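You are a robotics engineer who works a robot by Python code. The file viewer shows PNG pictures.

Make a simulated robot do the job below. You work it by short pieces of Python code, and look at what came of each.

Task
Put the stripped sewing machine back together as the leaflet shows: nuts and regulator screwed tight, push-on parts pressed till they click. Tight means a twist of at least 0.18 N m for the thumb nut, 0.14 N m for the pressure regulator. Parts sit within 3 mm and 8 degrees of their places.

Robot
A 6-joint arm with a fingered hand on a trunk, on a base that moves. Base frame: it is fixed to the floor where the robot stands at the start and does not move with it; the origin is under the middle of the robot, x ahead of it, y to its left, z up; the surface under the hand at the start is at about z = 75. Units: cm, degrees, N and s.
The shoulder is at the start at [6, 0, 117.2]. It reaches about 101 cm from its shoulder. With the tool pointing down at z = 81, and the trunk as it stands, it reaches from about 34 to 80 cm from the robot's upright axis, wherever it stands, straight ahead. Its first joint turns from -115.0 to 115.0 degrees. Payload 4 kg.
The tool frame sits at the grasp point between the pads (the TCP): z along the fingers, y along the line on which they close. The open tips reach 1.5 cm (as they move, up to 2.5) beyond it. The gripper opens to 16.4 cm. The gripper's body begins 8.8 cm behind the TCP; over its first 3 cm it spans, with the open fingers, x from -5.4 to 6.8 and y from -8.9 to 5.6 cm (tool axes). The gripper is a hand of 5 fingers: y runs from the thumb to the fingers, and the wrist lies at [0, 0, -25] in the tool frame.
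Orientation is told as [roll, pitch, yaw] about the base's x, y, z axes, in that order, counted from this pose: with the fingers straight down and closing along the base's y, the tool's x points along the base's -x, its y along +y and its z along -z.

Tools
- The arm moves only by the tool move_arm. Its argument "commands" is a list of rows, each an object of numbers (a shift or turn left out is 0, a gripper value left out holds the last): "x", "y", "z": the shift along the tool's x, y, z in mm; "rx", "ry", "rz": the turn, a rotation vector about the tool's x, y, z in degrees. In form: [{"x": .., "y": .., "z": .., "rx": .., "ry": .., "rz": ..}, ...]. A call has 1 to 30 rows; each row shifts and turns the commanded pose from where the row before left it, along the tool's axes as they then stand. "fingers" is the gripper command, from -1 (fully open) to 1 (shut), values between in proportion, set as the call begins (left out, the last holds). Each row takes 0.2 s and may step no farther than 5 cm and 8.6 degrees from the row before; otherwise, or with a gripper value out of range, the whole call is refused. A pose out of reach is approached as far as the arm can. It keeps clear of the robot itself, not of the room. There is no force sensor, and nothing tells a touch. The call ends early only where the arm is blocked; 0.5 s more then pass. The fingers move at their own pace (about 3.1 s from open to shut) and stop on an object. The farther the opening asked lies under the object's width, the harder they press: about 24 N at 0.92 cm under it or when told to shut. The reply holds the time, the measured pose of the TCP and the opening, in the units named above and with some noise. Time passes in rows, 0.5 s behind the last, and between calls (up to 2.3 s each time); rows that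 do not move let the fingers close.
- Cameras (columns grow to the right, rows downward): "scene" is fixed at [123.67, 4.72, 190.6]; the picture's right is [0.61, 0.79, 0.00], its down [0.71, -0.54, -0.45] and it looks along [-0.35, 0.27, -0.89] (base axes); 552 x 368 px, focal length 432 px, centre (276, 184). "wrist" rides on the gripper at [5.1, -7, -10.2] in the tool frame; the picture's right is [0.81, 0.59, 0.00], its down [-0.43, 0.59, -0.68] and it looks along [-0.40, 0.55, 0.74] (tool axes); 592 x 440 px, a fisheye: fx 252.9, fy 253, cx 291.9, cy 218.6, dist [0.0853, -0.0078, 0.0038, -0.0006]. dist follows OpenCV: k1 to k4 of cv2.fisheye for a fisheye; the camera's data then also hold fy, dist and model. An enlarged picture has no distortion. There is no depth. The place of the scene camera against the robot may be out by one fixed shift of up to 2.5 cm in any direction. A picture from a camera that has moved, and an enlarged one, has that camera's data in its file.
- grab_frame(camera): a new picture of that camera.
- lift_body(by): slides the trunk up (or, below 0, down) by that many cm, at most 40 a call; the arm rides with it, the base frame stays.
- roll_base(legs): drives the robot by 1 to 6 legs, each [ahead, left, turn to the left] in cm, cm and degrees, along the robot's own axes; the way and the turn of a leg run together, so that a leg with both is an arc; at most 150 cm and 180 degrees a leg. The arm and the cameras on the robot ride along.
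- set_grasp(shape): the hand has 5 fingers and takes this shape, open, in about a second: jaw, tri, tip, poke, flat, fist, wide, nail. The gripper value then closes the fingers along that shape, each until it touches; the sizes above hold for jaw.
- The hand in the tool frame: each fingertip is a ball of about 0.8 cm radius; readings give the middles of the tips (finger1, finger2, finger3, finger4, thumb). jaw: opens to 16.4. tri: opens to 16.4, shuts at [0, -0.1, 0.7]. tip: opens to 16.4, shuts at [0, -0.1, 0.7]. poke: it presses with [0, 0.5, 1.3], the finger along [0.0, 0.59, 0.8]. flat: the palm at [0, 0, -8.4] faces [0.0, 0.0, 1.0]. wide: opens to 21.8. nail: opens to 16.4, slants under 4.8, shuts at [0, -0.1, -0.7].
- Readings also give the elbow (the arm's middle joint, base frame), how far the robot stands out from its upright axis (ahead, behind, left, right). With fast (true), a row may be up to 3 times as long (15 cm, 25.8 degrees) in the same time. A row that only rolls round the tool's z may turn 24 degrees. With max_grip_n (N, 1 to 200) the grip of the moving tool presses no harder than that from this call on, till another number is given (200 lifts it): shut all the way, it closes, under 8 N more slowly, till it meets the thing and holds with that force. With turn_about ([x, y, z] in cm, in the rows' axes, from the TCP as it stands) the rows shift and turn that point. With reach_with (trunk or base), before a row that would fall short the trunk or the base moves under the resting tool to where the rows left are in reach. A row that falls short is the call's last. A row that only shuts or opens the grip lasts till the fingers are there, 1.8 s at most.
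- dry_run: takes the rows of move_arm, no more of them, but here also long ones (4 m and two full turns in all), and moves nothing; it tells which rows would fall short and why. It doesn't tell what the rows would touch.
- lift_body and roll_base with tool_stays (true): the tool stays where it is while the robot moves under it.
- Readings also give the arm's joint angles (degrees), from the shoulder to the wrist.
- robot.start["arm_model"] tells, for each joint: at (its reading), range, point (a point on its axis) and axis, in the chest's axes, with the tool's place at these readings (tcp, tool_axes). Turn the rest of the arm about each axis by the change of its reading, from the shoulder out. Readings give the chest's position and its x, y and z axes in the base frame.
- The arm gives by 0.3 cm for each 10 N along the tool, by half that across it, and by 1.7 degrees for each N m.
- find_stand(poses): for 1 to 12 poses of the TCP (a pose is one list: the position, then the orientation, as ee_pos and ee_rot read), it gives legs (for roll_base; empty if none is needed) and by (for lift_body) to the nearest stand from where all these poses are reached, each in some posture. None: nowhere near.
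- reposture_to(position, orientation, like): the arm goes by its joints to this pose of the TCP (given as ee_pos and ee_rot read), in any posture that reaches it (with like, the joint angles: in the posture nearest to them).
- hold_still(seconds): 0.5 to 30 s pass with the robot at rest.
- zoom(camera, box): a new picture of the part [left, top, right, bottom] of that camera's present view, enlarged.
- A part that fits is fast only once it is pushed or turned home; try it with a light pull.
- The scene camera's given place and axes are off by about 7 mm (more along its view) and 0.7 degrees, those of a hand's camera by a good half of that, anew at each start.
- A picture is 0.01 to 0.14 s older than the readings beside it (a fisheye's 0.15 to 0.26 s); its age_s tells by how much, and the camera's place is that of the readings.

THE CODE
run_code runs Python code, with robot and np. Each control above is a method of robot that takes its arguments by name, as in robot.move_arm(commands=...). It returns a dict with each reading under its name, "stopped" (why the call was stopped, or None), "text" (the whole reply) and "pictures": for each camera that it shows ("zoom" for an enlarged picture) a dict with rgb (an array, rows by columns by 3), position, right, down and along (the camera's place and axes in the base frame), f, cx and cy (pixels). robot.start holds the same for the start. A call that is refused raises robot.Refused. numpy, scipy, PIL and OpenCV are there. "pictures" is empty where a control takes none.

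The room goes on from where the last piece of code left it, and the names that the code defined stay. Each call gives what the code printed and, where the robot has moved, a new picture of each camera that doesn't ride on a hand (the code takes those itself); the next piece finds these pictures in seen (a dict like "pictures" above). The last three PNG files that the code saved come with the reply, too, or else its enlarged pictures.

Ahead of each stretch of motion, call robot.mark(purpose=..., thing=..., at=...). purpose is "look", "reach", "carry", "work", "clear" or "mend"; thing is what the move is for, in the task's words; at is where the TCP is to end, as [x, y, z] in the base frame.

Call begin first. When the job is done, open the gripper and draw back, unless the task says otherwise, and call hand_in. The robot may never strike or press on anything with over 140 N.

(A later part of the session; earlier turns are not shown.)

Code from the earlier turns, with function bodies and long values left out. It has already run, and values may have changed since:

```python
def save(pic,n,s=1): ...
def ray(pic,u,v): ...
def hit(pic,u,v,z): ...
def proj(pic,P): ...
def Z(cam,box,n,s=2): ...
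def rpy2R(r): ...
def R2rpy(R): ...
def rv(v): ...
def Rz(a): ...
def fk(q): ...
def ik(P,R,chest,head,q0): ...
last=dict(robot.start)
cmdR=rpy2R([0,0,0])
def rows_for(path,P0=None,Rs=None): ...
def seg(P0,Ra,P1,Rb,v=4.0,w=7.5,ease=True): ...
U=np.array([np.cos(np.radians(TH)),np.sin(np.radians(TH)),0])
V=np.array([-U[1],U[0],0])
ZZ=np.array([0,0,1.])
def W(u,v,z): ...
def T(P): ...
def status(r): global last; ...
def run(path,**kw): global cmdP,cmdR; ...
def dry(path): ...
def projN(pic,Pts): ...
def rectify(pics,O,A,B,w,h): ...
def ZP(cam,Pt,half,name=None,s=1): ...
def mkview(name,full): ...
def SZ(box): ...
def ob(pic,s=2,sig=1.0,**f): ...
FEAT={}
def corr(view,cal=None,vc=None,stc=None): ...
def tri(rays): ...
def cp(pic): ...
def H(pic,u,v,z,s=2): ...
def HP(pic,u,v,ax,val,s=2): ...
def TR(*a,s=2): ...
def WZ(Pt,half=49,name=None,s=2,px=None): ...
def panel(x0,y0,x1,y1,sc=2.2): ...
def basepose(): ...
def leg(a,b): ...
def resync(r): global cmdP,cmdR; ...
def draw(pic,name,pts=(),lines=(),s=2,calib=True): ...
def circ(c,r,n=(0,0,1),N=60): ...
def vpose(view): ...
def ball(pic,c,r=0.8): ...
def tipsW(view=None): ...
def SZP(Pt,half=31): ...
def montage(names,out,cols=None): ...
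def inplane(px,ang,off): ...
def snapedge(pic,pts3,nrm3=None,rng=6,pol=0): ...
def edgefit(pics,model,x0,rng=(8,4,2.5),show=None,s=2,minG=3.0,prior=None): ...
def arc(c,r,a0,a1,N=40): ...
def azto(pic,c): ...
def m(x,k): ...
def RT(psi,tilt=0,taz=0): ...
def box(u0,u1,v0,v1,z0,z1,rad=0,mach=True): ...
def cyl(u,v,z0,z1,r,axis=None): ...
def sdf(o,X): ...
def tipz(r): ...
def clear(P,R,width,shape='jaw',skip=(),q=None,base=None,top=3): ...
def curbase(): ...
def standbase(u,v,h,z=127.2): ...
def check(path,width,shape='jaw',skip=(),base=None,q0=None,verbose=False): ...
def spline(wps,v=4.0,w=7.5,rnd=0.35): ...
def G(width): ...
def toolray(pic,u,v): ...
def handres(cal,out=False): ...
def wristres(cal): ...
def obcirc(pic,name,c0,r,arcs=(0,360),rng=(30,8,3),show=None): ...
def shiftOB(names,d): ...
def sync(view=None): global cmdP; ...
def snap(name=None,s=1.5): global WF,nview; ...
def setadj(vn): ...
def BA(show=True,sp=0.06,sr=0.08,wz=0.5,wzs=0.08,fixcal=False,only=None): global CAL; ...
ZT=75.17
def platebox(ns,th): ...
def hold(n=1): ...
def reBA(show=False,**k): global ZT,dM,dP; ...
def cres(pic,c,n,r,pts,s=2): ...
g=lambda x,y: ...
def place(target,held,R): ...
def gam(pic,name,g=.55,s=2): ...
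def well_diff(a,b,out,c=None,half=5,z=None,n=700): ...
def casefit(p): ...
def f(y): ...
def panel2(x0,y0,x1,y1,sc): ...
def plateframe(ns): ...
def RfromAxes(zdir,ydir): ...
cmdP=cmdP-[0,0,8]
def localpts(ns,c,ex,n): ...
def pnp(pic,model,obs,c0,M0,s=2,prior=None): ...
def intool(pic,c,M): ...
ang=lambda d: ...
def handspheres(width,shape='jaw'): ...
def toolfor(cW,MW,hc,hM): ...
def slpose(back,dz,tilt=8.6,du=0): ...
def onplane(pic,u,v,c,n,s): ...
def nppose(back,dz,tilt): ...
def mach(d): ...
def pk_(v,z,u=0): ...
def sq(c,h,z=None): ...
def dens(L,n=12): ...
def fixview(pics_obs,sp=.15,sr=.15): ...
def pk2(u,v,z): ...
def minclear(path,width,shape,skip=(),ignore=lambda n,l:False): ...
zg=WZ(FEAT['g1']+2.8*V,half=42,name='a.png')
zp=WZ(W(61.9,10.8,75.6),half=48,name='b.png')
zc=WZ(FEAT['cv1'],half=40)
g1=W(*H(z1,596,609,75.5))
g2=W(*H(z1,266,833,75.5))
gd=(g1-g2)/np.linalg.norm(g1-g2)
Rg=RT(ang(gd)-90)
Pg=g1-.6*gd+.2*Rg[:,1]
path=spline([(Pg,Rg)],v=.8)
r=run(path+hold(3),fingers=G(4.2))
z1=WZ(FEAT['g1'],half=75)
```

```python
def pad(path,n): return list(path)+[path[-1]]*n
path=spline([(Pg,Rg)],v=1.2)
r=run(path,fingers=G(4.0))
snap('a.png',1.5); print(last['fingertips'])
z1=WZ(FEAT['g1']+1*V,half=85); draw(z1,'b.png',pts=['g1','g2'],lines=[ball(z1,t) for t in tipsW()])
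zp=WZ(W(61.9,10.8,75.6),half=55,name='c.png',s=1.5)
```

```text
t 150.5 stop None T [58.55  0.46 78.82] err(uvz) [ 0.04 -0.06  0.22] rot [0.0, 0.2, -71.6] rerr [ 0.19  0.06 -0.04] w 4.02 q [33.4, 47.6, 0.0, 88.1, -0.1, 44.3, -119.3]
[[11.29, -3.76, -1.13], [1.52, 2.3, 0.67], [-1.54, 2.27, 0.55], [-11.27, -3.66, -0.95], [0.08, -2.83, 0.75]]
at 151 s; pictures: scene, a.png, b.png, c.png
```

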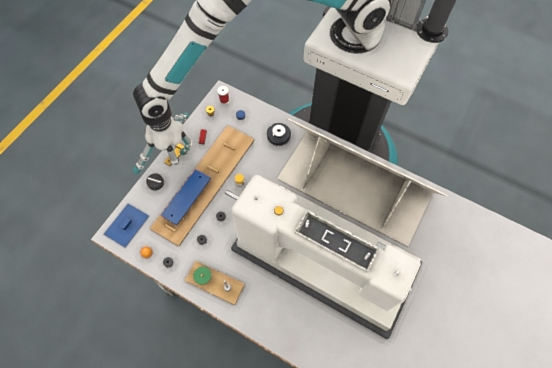

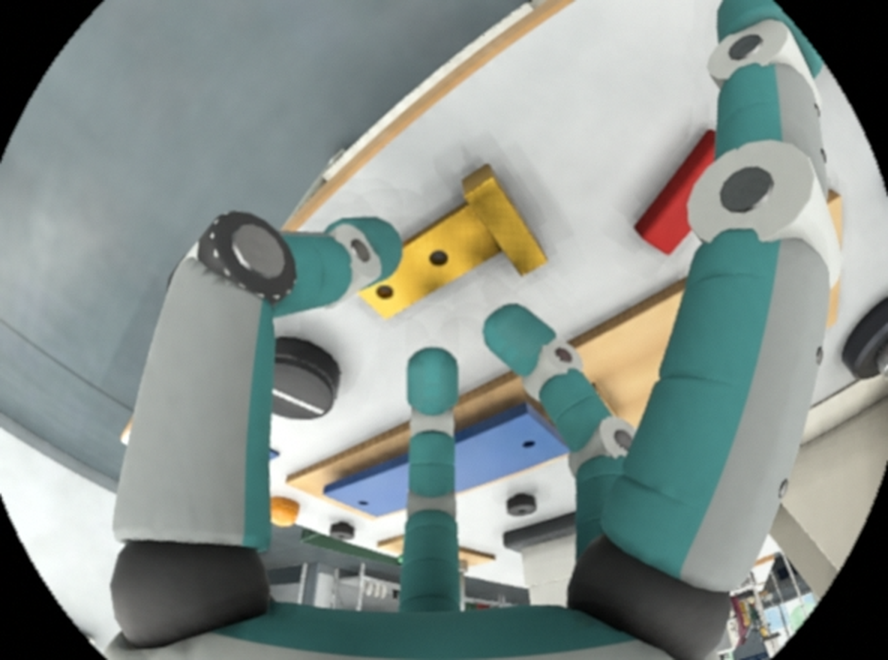

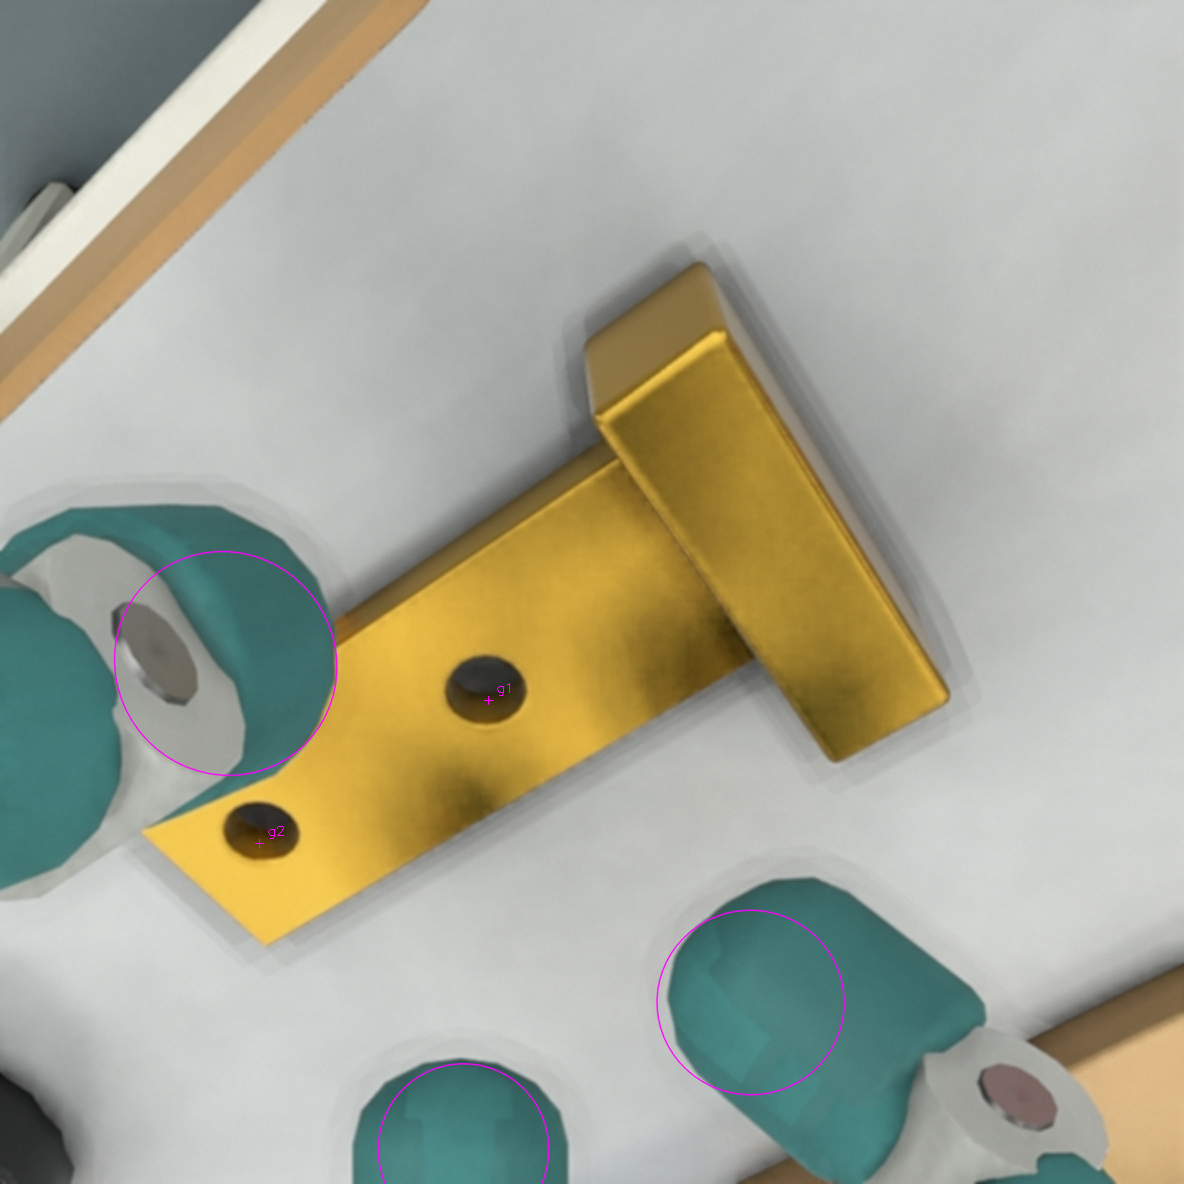

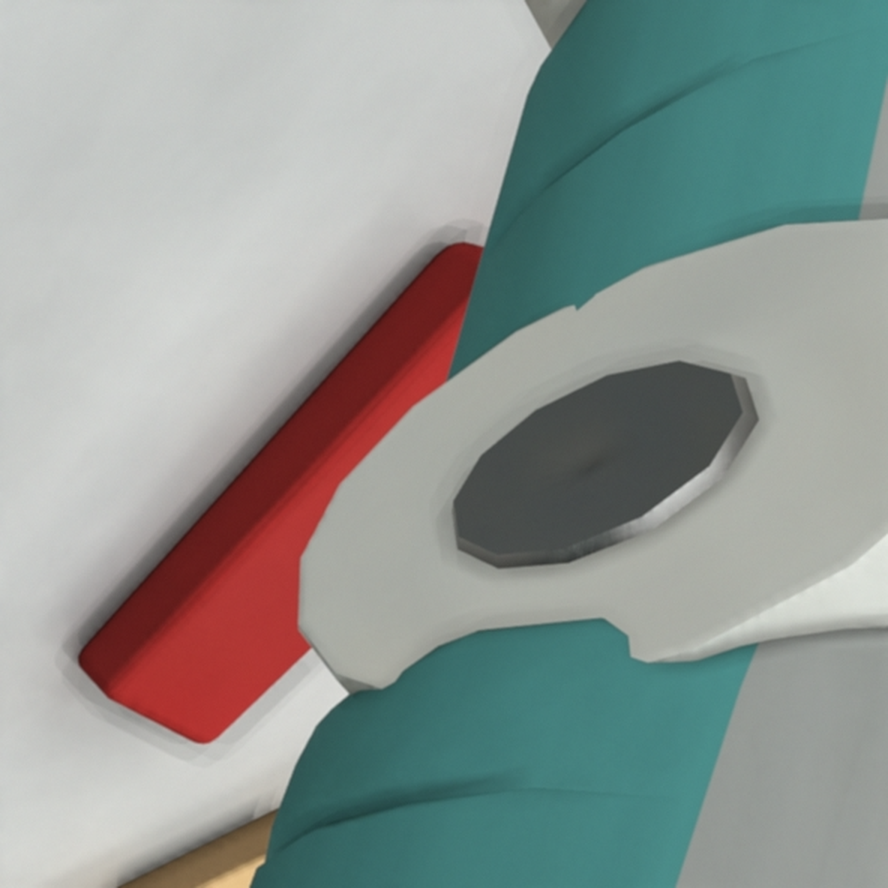

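```python
ob(z1,g1=(486,690),g2=(261,831),gb2=(267,946),gb3=(621,458),gb4=(758,657),gf4=(722,327),gf3=(592,417),gf2=(834,765),gf1=(953,699),gf4b=(702,259))
ob(zp,s=1.5,sig=2,rp3=(207,749),rp4=(105,698),rp4b=(74,660),rp1b=(455,236))
zc=WZ(FEAT['cv1'],half=30); draw(zc,'a.png',pts=['cv1'],s=1)
zc2=WZ(FEAT['cv2'],half=30); draw(zc2,'b.png',pts=['cv2'],s=1)
montage(['a.png','b.png'],'c.png')
reBA(show=['g1','g2','gb2','gb3','gb4','gf1','gf2','gf3','gf4','gf4b','rp1b','rp3','rp4','rp4b','cv1','cvA','cvB','gst','gpin','nr2','nr3','tc1'])
```

```text
cost 87.0 cal [ 0.02  0.39  0.94  0.04  0.02  0.04  0.5   1.33 -0.34 -0.12 -0.68 -0.39] sd wt [0.02 0.02 0.06] last view [ 0.    0.03  0.14  0.   -0.02 -0.  ]
cv1 [70.12 -1.89 77.35] w0:0.5 w3:0.2 w3:0.3 w28:0.2 w35:0.1 w46:0.0
cvA [72.9  -0.41 77.32] w28:0.0 s:0.1 w35:0.1 w46:0.0
cvB [67.36 -0.43 77.34] w28:0.1 s:0.5 w35:0.2 w46:0.1
g1 [58.36  1.08 75.56] s:0.5 w0:0.2 w1:0.2 w3:0.4 w46:0.1 w48:0.1
g2 [58.21 -1.7  75.56] w0:0.6 w1:0.3 w3:0.2 w35:0.1 w46:0.0 w48:0.1
gb2 [59.42 -2.84 75.39] w46:0.1 w48:0.2
gb3 [57.24  3.43 75.81] w46:0.0 w48:0.0
gb4 [59.71  3.23 75.51] w46:0.0 w48:0.0
gf1 [60.54  4.52 76.52] w28:0.3 s:1.4 w46:0.0 w48:0.1
gf2 [60.48  3.39 76.52] w28:0.2 s:1.7 w46:0.0 w48:0.2
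gf3 [56.56  3.59 76.52] w28:0.2 s:0.8 w46:0.1 w48:0.1
gf4 [56.62  4.71 76.48] w28:0.1 s:0.3 w46:0.0 w48:0.1
gf4b [56.64  4.73 75.  ] w46:0.0 w48:0.0
gpin [114.9    1.81  81.64] w0:0.2 w3:0.1
gst [117.65   1.81  82.83] w3:0.5 w10:0.0 w31:0.5 w32:0.0 w34:0.1 w40:0.1
nr2 [124.19  -7.85  81.14] w31:0.2 w32:0.1 w34:0.1 w37:0.0 w38:0.4 w40:0.1
nr3 [130.27  -7.8   81.15] w10:0.1 w31:0.1 w34:0.1 w37:0.0 w40:0.1
rp1b [60.2  12.52 74.93] w46:0.0 w48:0.0
rp3 [63.93  8.8  75.85] w46:0.0 w48:0.0
rp4 [62.4   8.04 75.86] w46:0.1 w48:0.1
rp4b [62.32  8.06 75.01] w46:0.2 w48:0.2
tc1 [53.47 32.07 74.9 ] s:0.1 w0:0.2
at 151 s; pictures: c.png
```

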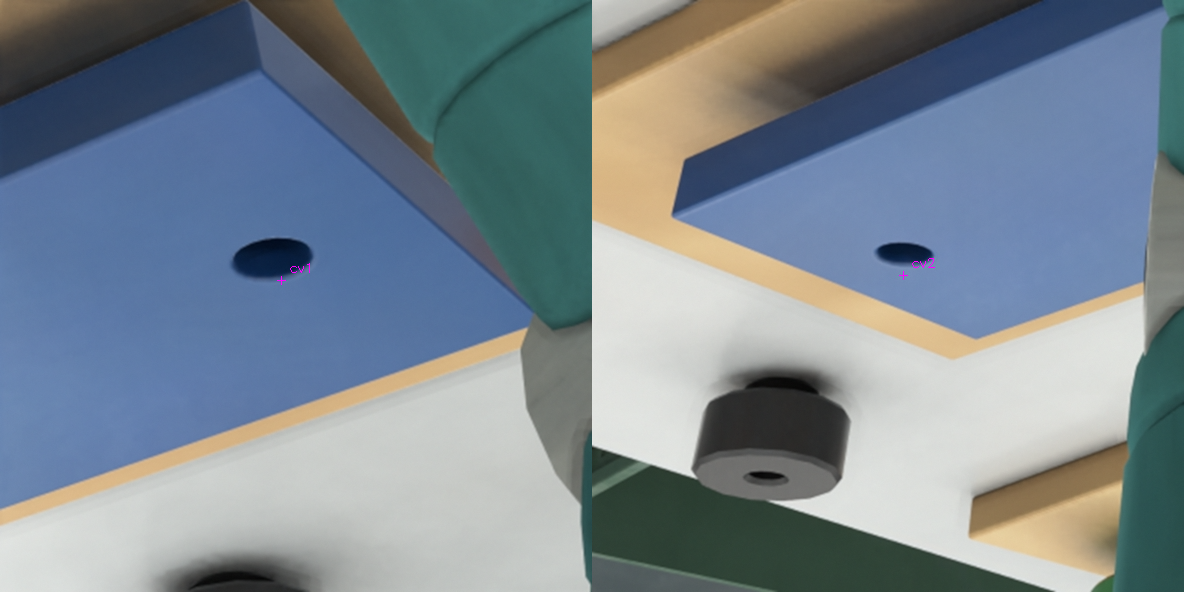

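```python
ob(zc,s=1,cv1=(272,259),cvB=(262,70)); ob(zc2,s=1,cv2=(313,254),cvC=(80,216),cvD=(385,339))
reBA(show=['cv1','cv2','g1']); sync()
g1=FEAT['g1']; g2=FEAT['g2']; gd=(g1-g2)/np.linalg.norm(g1-g2); print(ang(gd),np.linalg.norm(g1-g2))
Rg=RT(ang(gd)-90)
Pg=g1-.55*gd+.2*Rg[:,1]; Pg[2]=ZT+1.72
print(T(Pg),T(cmdP),clear(Pg,Rg,4.0,'tri',skip=('table','p_guide2')))
robot.mark(purpose='reach',thing='seam guide',at=[float(x) for x in Pg])
r=run(spline([(Pg,Rg)],v=.8))
r=run(hold(),fingers=1,max_grip_n=14); print(last['fingertips'])
robot.mark(purpose='carry',thing='seam guide',at=[float(x) for x in W(117.1,1.6,82.9)])
r=run([(Pg+[0,0,z],Rg) for z in (.3,.9,1.6,2)]); print(last['fingertips'])
snap('a.png',1.5)
z1=WZ(cmdP+[0,0,-1.2]+1*V,half=85); draw(z1,'b.png',lines=[ball(z1,t) for t in tipsW()])
```

```text
cost 88.1 cal [ 0.02  0.39  0.94  0.04  0.01  0.04  0.51  1.36 -0.35 -0.13 -0.68 -0.39] sd wt [0.02 0.02 0.06] last view [-0.01  0.03  0.16 -0.01 -0.05 -0.01]
cv1 [70.12 -1.9  77.34] w3:0.2 w3:0.3 w28:0.2 w35:0.0 w46:0.1 w48:0.1
cv2 [ 70.19 -15.86  77.34] s:0.3 w0:0.4 w3:0.3 w48:0.1
g1 [58.36  1.07 75.56] s:0.5 w0:0.3 w1:0.2 w3:0.4 w46:0.0 w48:0.1
sync [0.03 0.03 0.32]
86.82173260512344 2.7848421627015596
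[58.53  0.51 76.62] [58.54  0.54 78.92] [(0.5, 'p_guide', 'f2'), (1.6, 'p_dial', 'f4'), (3.6, 'p_rack', 'f2')]
t 151.5 stop None T [58.37  0.57 76.47] err(uvz) [-0.16  0.06 -0.15] rot [0.0, 0.2, -71.6] rerr [ 0.19  0.06 -0.02] w 4.0 q [33.4, 50.2, 0.0, 87.2, -0.1, 42.6, -119.3]
t 152.2 stop None T [58.39  0.57 76.48] err(uvz) [-0.14  0.05 -0.14] rot [0.0, 0.1, -71.6] rerr [ 0.09  0.03 -0.02] w 2.6 q [33.4, 50.2, 0.0, 87.2, -0.1, 42.6, -119.3]
[[11.29, -3.76, -1.13], [1.28, 1.66, 0.72], [-1.14, 1.66, 0.68], [-11.28, -3.67, -1.11], [0.09, -2.08, 0.68]]
t 153.5 stop None T [58.42  0.53 78.36] err(uvz) [-0.11  0.02 -0.26] rot [0.0, 0.1, -71.6] rerr [ 0.09  0.03 -0.02] w 1.02 q [33.3, 48.2, 0.0, 87.7, -0.1, 44.1, -119.3]
[[11.08, -3.62, -0.87], [0.78, 1.05, 0.73], [-0.87, 1.15, 0.76], [-11.18, -3.61, -1.01], [0.04, -1.23, 0.68]]
at 154 s; pictures: scene, a.png, b.png
```

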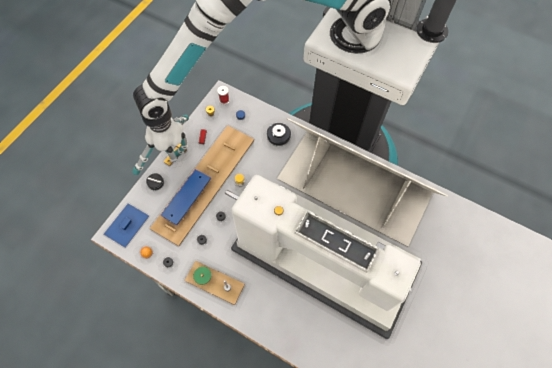

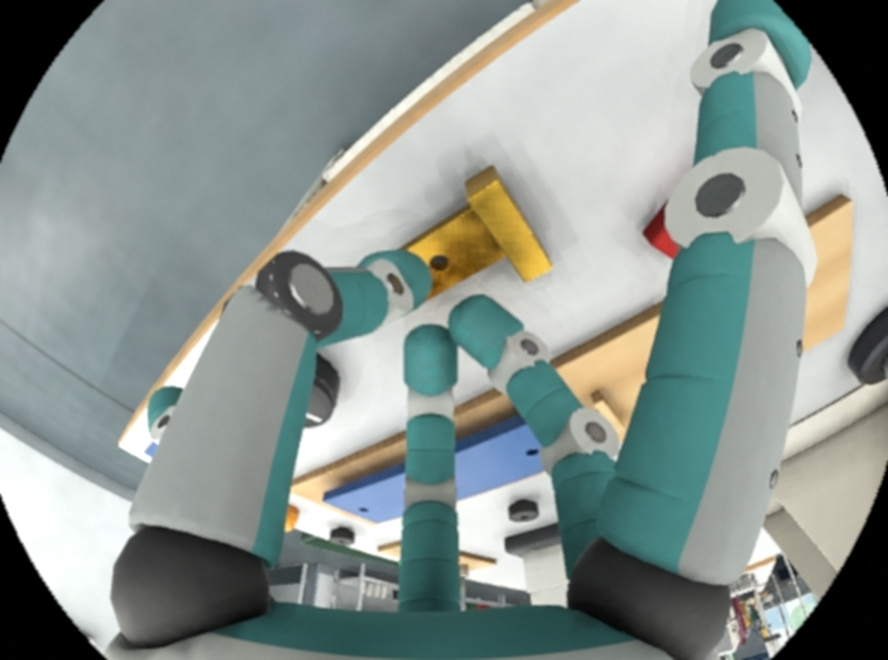

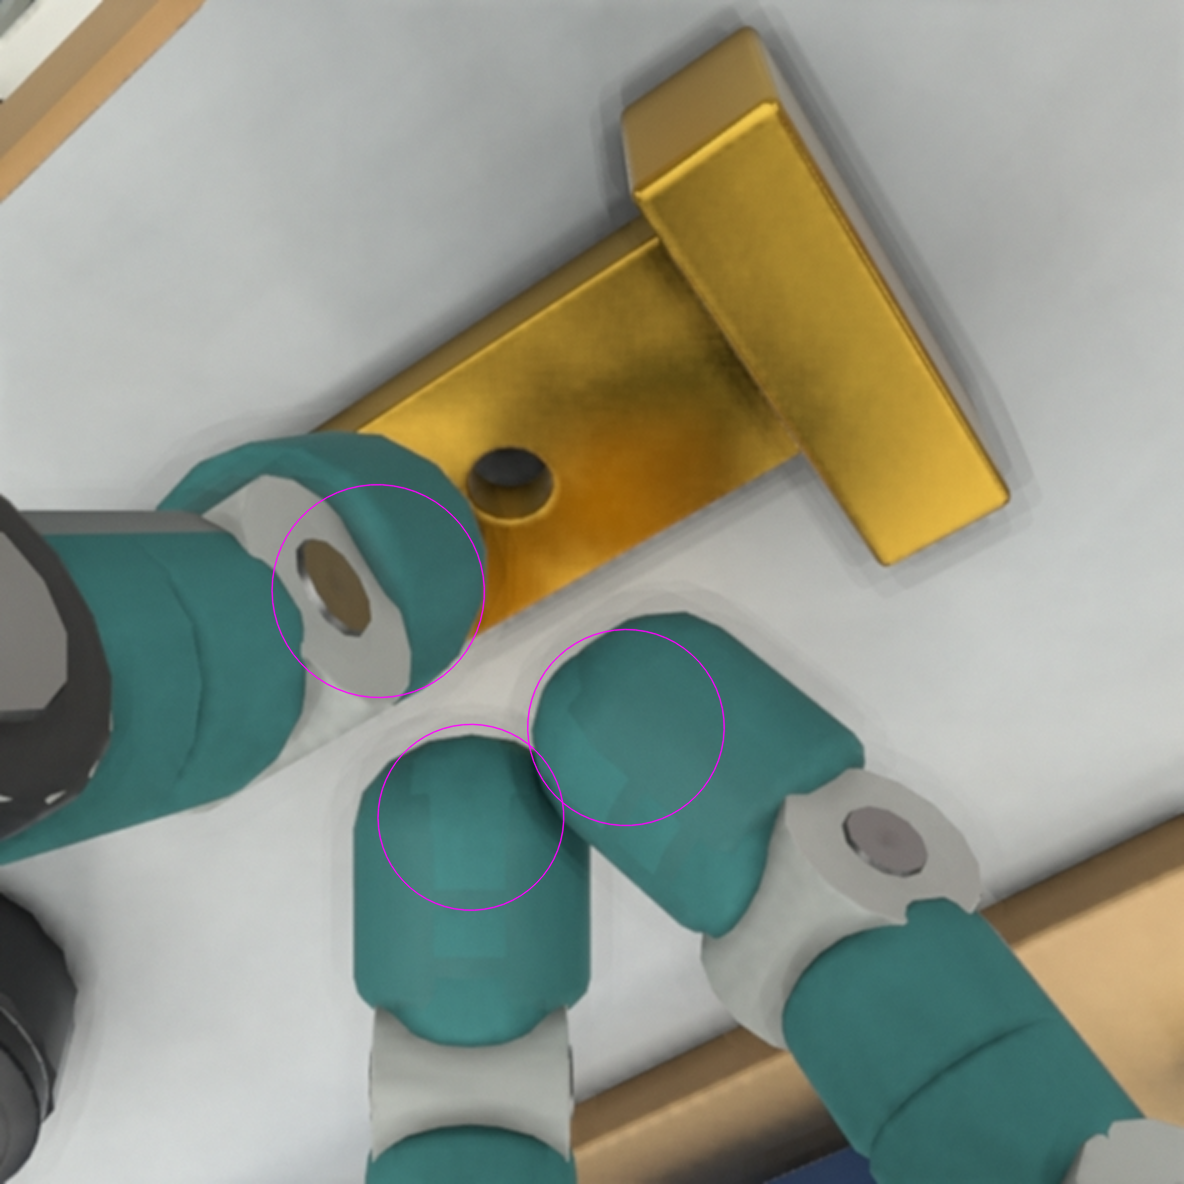

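```python
for wd in (4,8,12,16.4): print(wd,clear(cmdP+[0,0,-.15],cmdR,wd,'tri',top=4))
sync()
for n,uv in dict(g1=(511,483),gf4=(773,98),gf3=(632,191),gf2=(885,569),gf1=(1014,497)).items(): print(n,H(z1,*uv,FEAT[n][2])-T(FEAT[n]))
```

```text
4 [(1.1, 'p_guide', 'tip2'), (1.6, 'p_guide2', 'nail'), (1.8, 'table', 'nail'), (2.7, 'p_dial', 'tip4')]
8 [(1.5, 'p_guide', 'tip2'), (1.8, 'table', 'nail'), (2.7, 'p_dial', 'tip4'), (2.7, 'p_guide2', 'tip3')]
12 [(2.0, 'table', 'nail'), (2.1, 'p_rack', 'nail'), (2.7, 'p_cover', 'f3'), (2.7, 'p_dial', 'tip4')]
16.4 [(1.0, 'p_cover', 'nail'), (1.3, 'p_rack', 'tip2'), (2.1, 'table', 'tip2'), (2.7, 'p_dial', 'tip4')]
sync [-0.07 -0.05 -0.22]
g1 [-0.16  0.02  0.  ]
gf4 [-0.13  0.05  0.  ]
gf3 [-0.17  0.06  0.  ]
gf2 [-0.13 -0.01  0.  ]
gf1 [-0.14  0.02  0.  ]
at 154 s; pictures: none, as the robot has not moved
```

```python
robot.mark(purpose='mend',thing='seam guide',at=[float(x) for x in Pg])
r=robot.set_grasp(shape='nail'); status(r); print(last['fingertips'])
r=run(hold(),fingers=G(3.9),max_grip_n=200); print(last['fingertips'])
if last['width']>4.5: r=run(hold()); print(last['fingertips'])
snap('a.png',2)
p=SZP(W(58.4,0.5,79),30); save(p,'b.png',2)
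```

```text
t 154.6 stop None T [58.42  0.53 78.34] err(uvz) [-0.04  0.07 -0.06] rot [0.0, 0.2, -71.6] rerr [ 0.19  0.06 -0.02] w 15.49 q [33.3, 48.2, 0.0, 87.7, -0.1, 44.1, -119.3]
[[11.14, -3.57, -0.94], [5.05, 6.85, 0.75], [-5.1, 7.0, 0.76], [-11.29, -3.63, -1.0], [-0.02, -8.81, 0.77]]
t 158.0 stop None T [58.42  0.53 78.35] err(uvz) [-0.04  0.07 -0.05] rot [0.0, 0.2, -71.6] rerr [ 0.19  0.06 -0.02] w 3.93 q [33.3, 48.2, 0.0, 87.7, -0.1, 44.1, -119.3]
[[11.14, -3.57, -0.94], [1.62, 2.21, -0.84], [-1.61, 2.21, -0.79], [-11.25, -3.61, -1.06], [-0.06, -2.7, -0.79]]
at 158 s; pictures: scene, a.png, b.png
```

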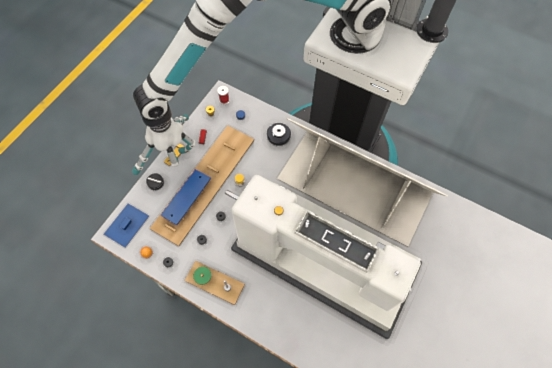

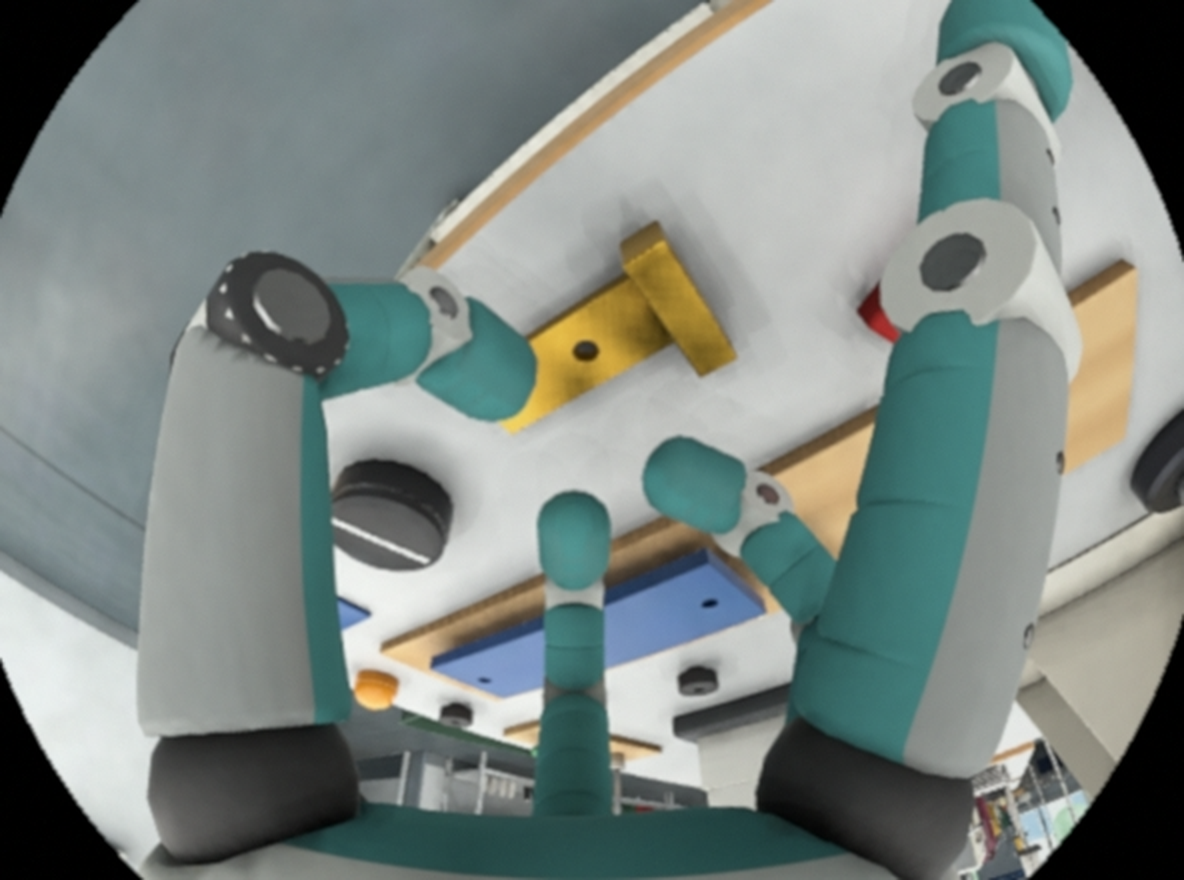

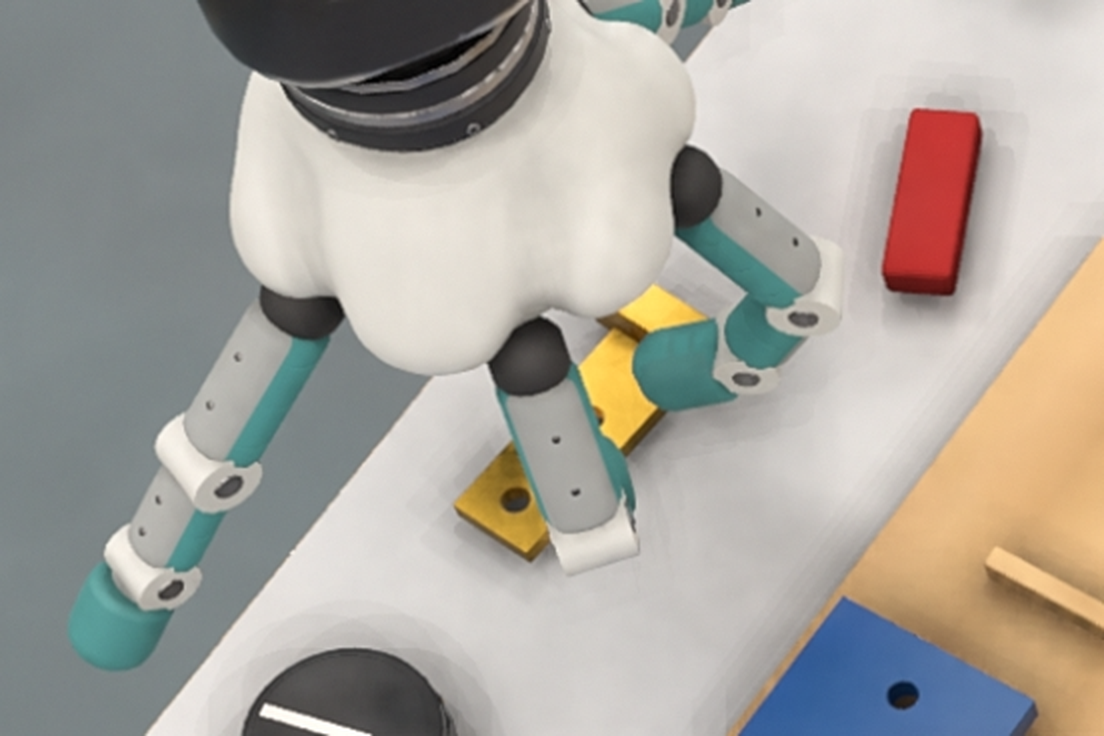

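```python
gsh=-.15*U+.03*V
g1=FEAT['g1']+gsh
Pg=g1-.42*gd+.18*Rg[:,1]; Pg[2]=ZT+.1
print(T(Pg),T(cmdP))
path=spline([(Pg+[0,0,.6],Rg)],v=1.0)+[(Pg+[0,0,z],Rg) for z in (.3,.1,0)]
r=run(path); print(last['fingertips'])
snap('a.png',1.5)
z1=WZ(cmdP+1*V,half=100); draw(z1,'b.png',pts=[FEAT[n]+gsh for n in ('g1','gf1','gf2','gf3','gf4')],lines=[ball(z1,t) for t in tipsW()])
```

```text
[58.37  0.67 75.  ] [58.46  0.47 78.4 ]
t 159.6 stop None T [58.38  0.75 75.11] err(uvz) [0.01 0.08 0.11] rot [0.0, 0.2, -71.6] rerr [ 0.19  0.06 -0.02] w 3.97 q [33.5, 51.7, 0.0, 87.1, -0.1, 41.2, -119.4]
[[11.25, -3.58, -1.11], [1.62, 2.21, -0.84], [-1.61, 2.21, -0.79], [-11.19, -3.71, -1.1], [-0.06, -2.7, -0.79]]
at 160 s; pictures: scene, a.png, b.png
```

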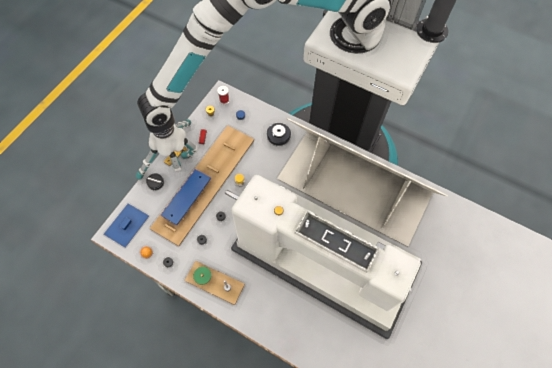

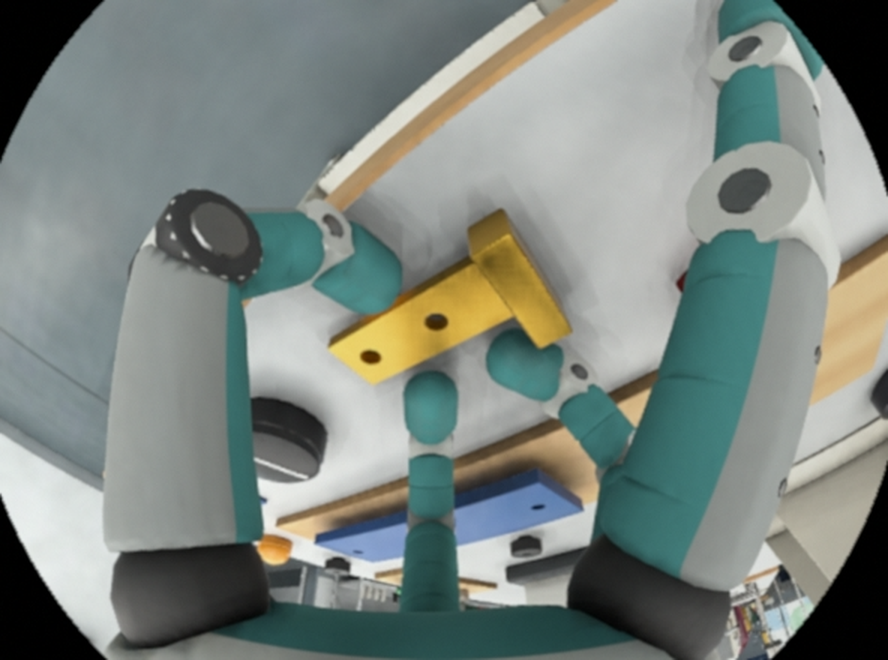

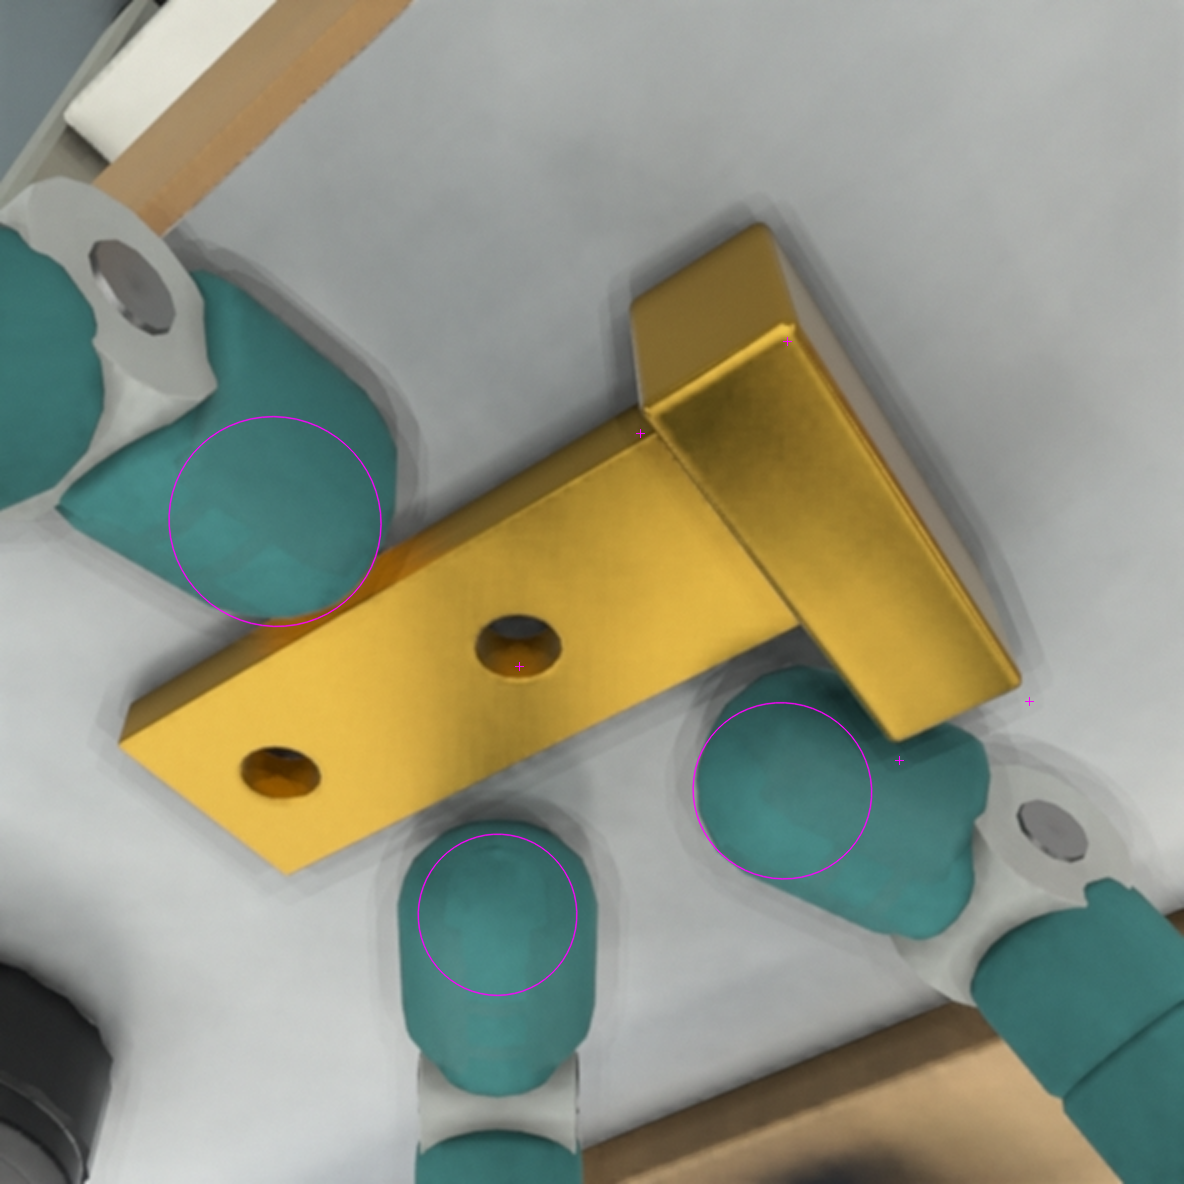

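```python
GM={'g1':(0,0,0),'g2':(-2.8,0,0),'gb1':(-3.8,1.2,0),'gb2':(-3.8,-1.2,0),'gf4':(3.53,1.97,.97),'gf3':(2.4,1.97,.97),'gf2':(2.4,-1.97,.97),'gf1':(3.53,-1.97,.97),'gf4b':(3.55,1.97,-.6)}
lp,GMR=localpts(['g1','g2','gb2','gf1','gf2','gf3','gf4','gf4b'],FEAT['g1'],gd*[1,1,0],ZZ); print({k:np.round(v,2).tolist() for k,v in lp.items()})
GM={k:np.array(v,float) for k,v in GM.items()}
c_,M_=pnp(z1,GM,dict(g1=(518,646),g2=(281,773),gb1=(119,744),gb2=(288,876),gf4=(793,320),gf3=(641,411),gf2=(896,744),gf1=(1025,683),gf4b=(765,220)),g1,GMR)
hc,hM=intool(z1,c_,M_); print(hc,hM,T(c_))
```

```text
{'g1': [0.0, 0.0, 0.0], 'g2': [-2.78, -0.0, -0.0], 'gb2': [-3.79, -1.22, -0.06], 'gf1': [3.56, -1.98, 0.96], 'gf2': [2.43, -1.99, 0.96], 'gf3': [2.41, 1.93, 0.95], 'gf4': [3.53, 1.94, 0.91], 'gf4b': [3.55, 1.92, -0.59]}
pnp rms px 2.16
[ 0.47 -0.23 -0.33] [[ 1.    0.01  0.  ]
 [ 0.01 -1.    0.  ]
 [ 0.   -0.   -1.  ]] [58.18  1.16 75.37]
at 160 s; pictures: none, as the robot has not moved
```

```python
Pg=cmdP+[0,0,-.13]
r=run([(Pg,Rg)]); print(last['fingertips'])
r=run(hold(),fingers=1,max_grip_n=8); print(last['fingertips'])
snap()
z1=WZ(cmdP+1*V,half=100); draw(z1,'a.png',lines=[ball(z1,t) for t in tipsW()],s=1.5)
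```

```text
t 160.2 stop None T [58.43  0.65 75.  ] err(uvz) [ 0.07 -0.02  0.13] rot [-0.1, 0.1, -71.6] rerr [ 0.06  0.13 -0.02] w 3.99 q [33.5, 51.8, 0.0, 87.0, -0.1, 41.1, -119.3]
[[11.25, -3.58, -1.11], [1.62, 2.21, -0.84], [-1.61, 2.21, -0.79], [-11.19, -3.71, -1.1], [-0.06, -2.7, -0.79]]
t 160.9 stop None T [58.43  0.67 75.02] err(uvz) [ 0.06 -0.01  0.15] rot [0.0, 0.1, -71.6] rerr [ 0.09  0.03 -0.02] w 2.71 q [33.5, 51.8, 0.0, 87.1, -0.1, 41.1, -119.5]
[[11.25, -3.58, -1.11], [1.26, 1.73, -0.85], [-1.17, 1.65, -0.83], [-11.19, -3.71, -1.1], [-0.04, -2.13, -0.79]]
at 161 s; pictures: scene, a.png
```

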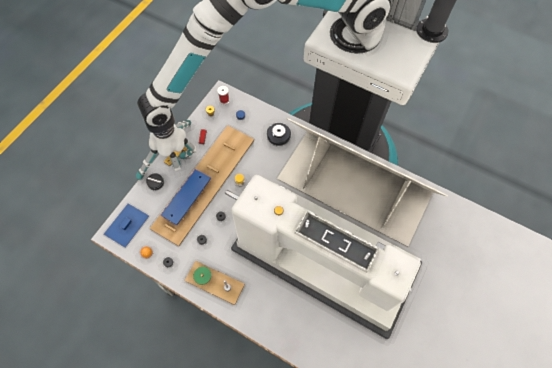

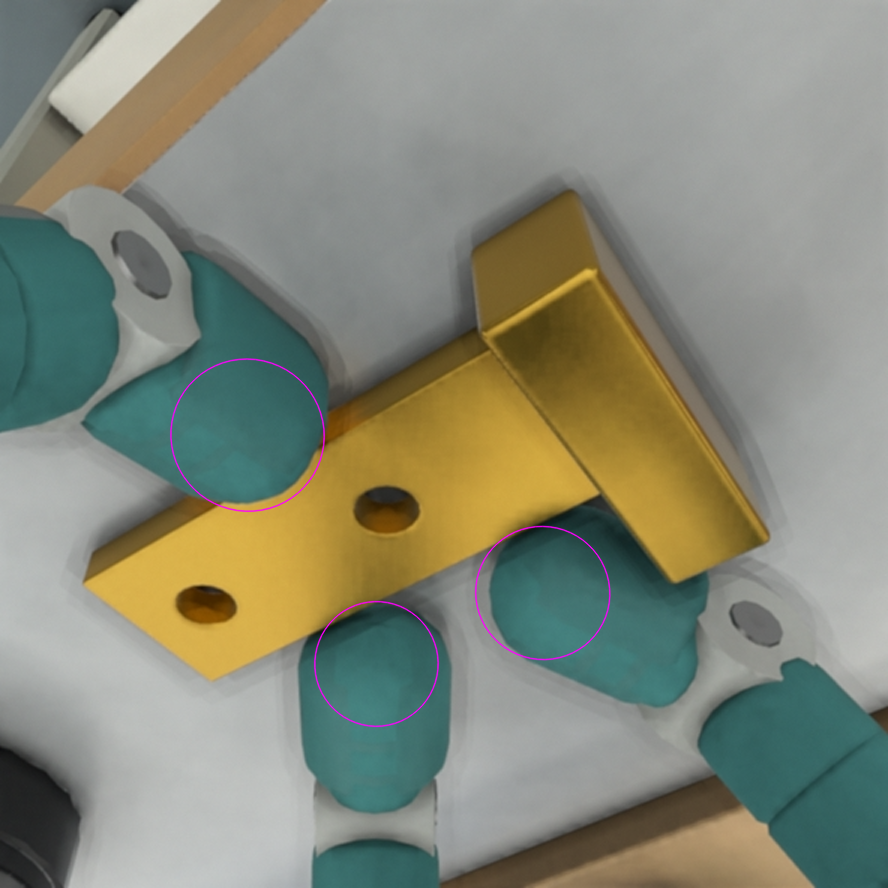

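```python
robot.mark(purpose='carry',thing='seam guide',at=[float(x) for x in W(117.2,1.6,81.4)])
r=run([(Pg+[0,0,z],Rg) for z in (0,0,.2,.8,1.5,2)],fingers=1,max_grip_n=8); print(last['fingertips'])
snap()
z1=WZ(cmdP+1*V,half=100); draw(z1,'a.png',lines=[ball(z1,t) for t in tipsW()],s=2)
```

```text
t 162.6 stop None T [58.47  0.65 76.91] err(uvz) [ 0.1  -0.02  0.04] rot [0.0, 0.1, -71.6] rerr [ 0.09  0.03 -0.02] w 2.23 q [33.5, 49.7, 0.0, 87.7, -0.1, 42.6, -119.4]
[[9.41, -3.1, 0.34], [0.87, 1.09, -1.01], [-1.21, 1.6, -0.7], [-9.4, -3.0, 0.31], [0.02, -1.89, -0.77]]
at 163 s; pictures: scene, a.png
```

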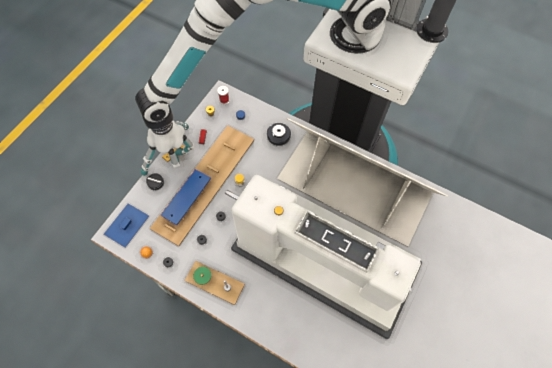

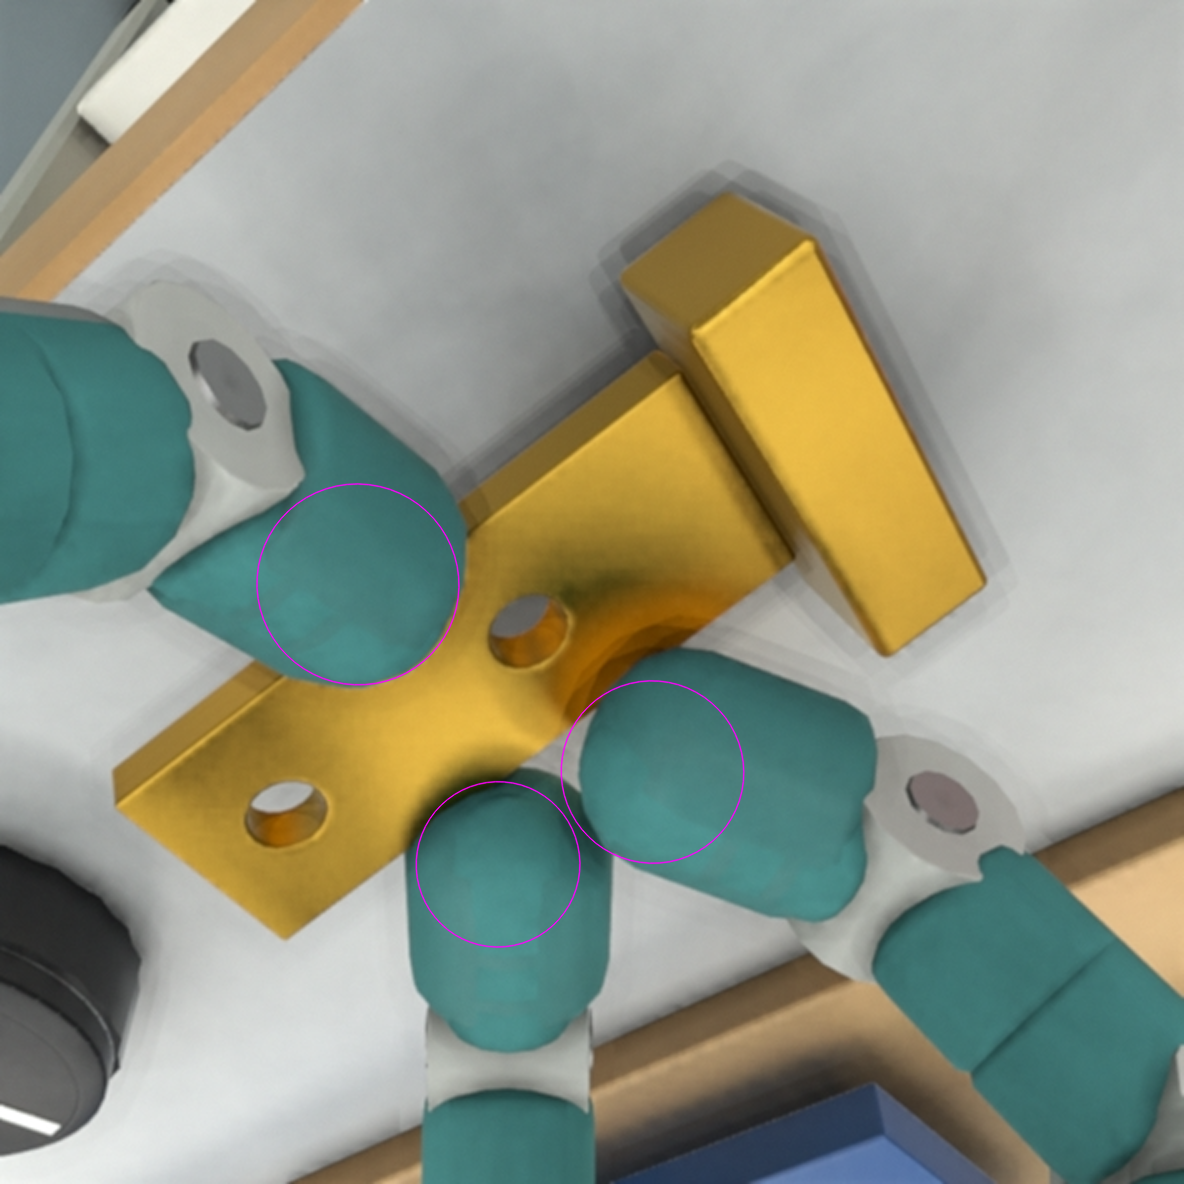

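```python
c_,M_=pnp(z1,GM,dict(g1=(531,631),g2=(287,815),gb1=(116,805),gb2=(286,940),gf4=(815,235),gf3=(690,334),gf2=(888,660),gf1=(991,583),gf4b=(732,190)),g1,GMR)
hc,hM=intool(z1,c_,M_); print(hc,hM,T(c_),ang(M_[:,0]),[T(c_+M_@np.array(p))[2] for p in ((3.55,2,-.6),(3.55,-2,-.6),(-3.8,0,-.6))])
robot.mark(purpose='mend',thing='seam guide',at=[float(x) for x in Pg+[0,0,.45]])
r=run([(Pg+[0,0,z],Rg) for z in (1.6,1.0,.6,.45)]); print(last['fingertips'])
r=run(hold(),fingers=G(3.9)); print(last['fingertips'])
snap()
z1=WZ(cmdP+1*V,half=100); draw(z1,'a.png',lines=[ball(z1,t) for t in tipsW()],s=2)
```

```text
pnp rms px 1.94
[ 0.46 -0.12  0.04] [[ 0.94  0.07  0.33]
 [ 0.06 -1.    0.05]
 [ 0.34 -0.02 -0.94]] [58.34  1.14 76.84] 82.97800505168895 [np.float64(75.13123084365664), np.float64(75.04170513222797), np.float64(77.55653821064807)]
t 163.6 stop None T [58.41  0.6  76.  ] err(uvz) [ 0.04 -0.08  0.68] rot [-0.6, -0.2, -71.8] rerr [-0.38  0.51 -0.22] w 2.09 q [33.4, 50.8, 0.0, 87.3, -0.6, 41.4, -118.8]
[[9.16, -2.84, 0.4], [0.85, 1.11, -0.97], [-1.14, 1.54, -0.67], [-9.02, -2.9, 0.5], [0.02, -1.89, -0.77]]
t 165.3 stop None T [58.44  0.64 75.56] err(uvz) [ 0.07 -0.03  0.24] rot [-0.1, 0.2, -71.6] rerr [ 0.16  0.16 -0.02] w 3.91 q [33.5, 51.4, 0.0, 87.2, -0.1, 41.5, -119.4]
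[[11.26, -3.54, -1.12], [1.58, 2.3, -0.66], [-1.65, 2.19, -0.69], [-11.29, -3.74, -1.13], [0.0, -2.79, -0.83]]
at 165 s; pictures: scene, a.png
```

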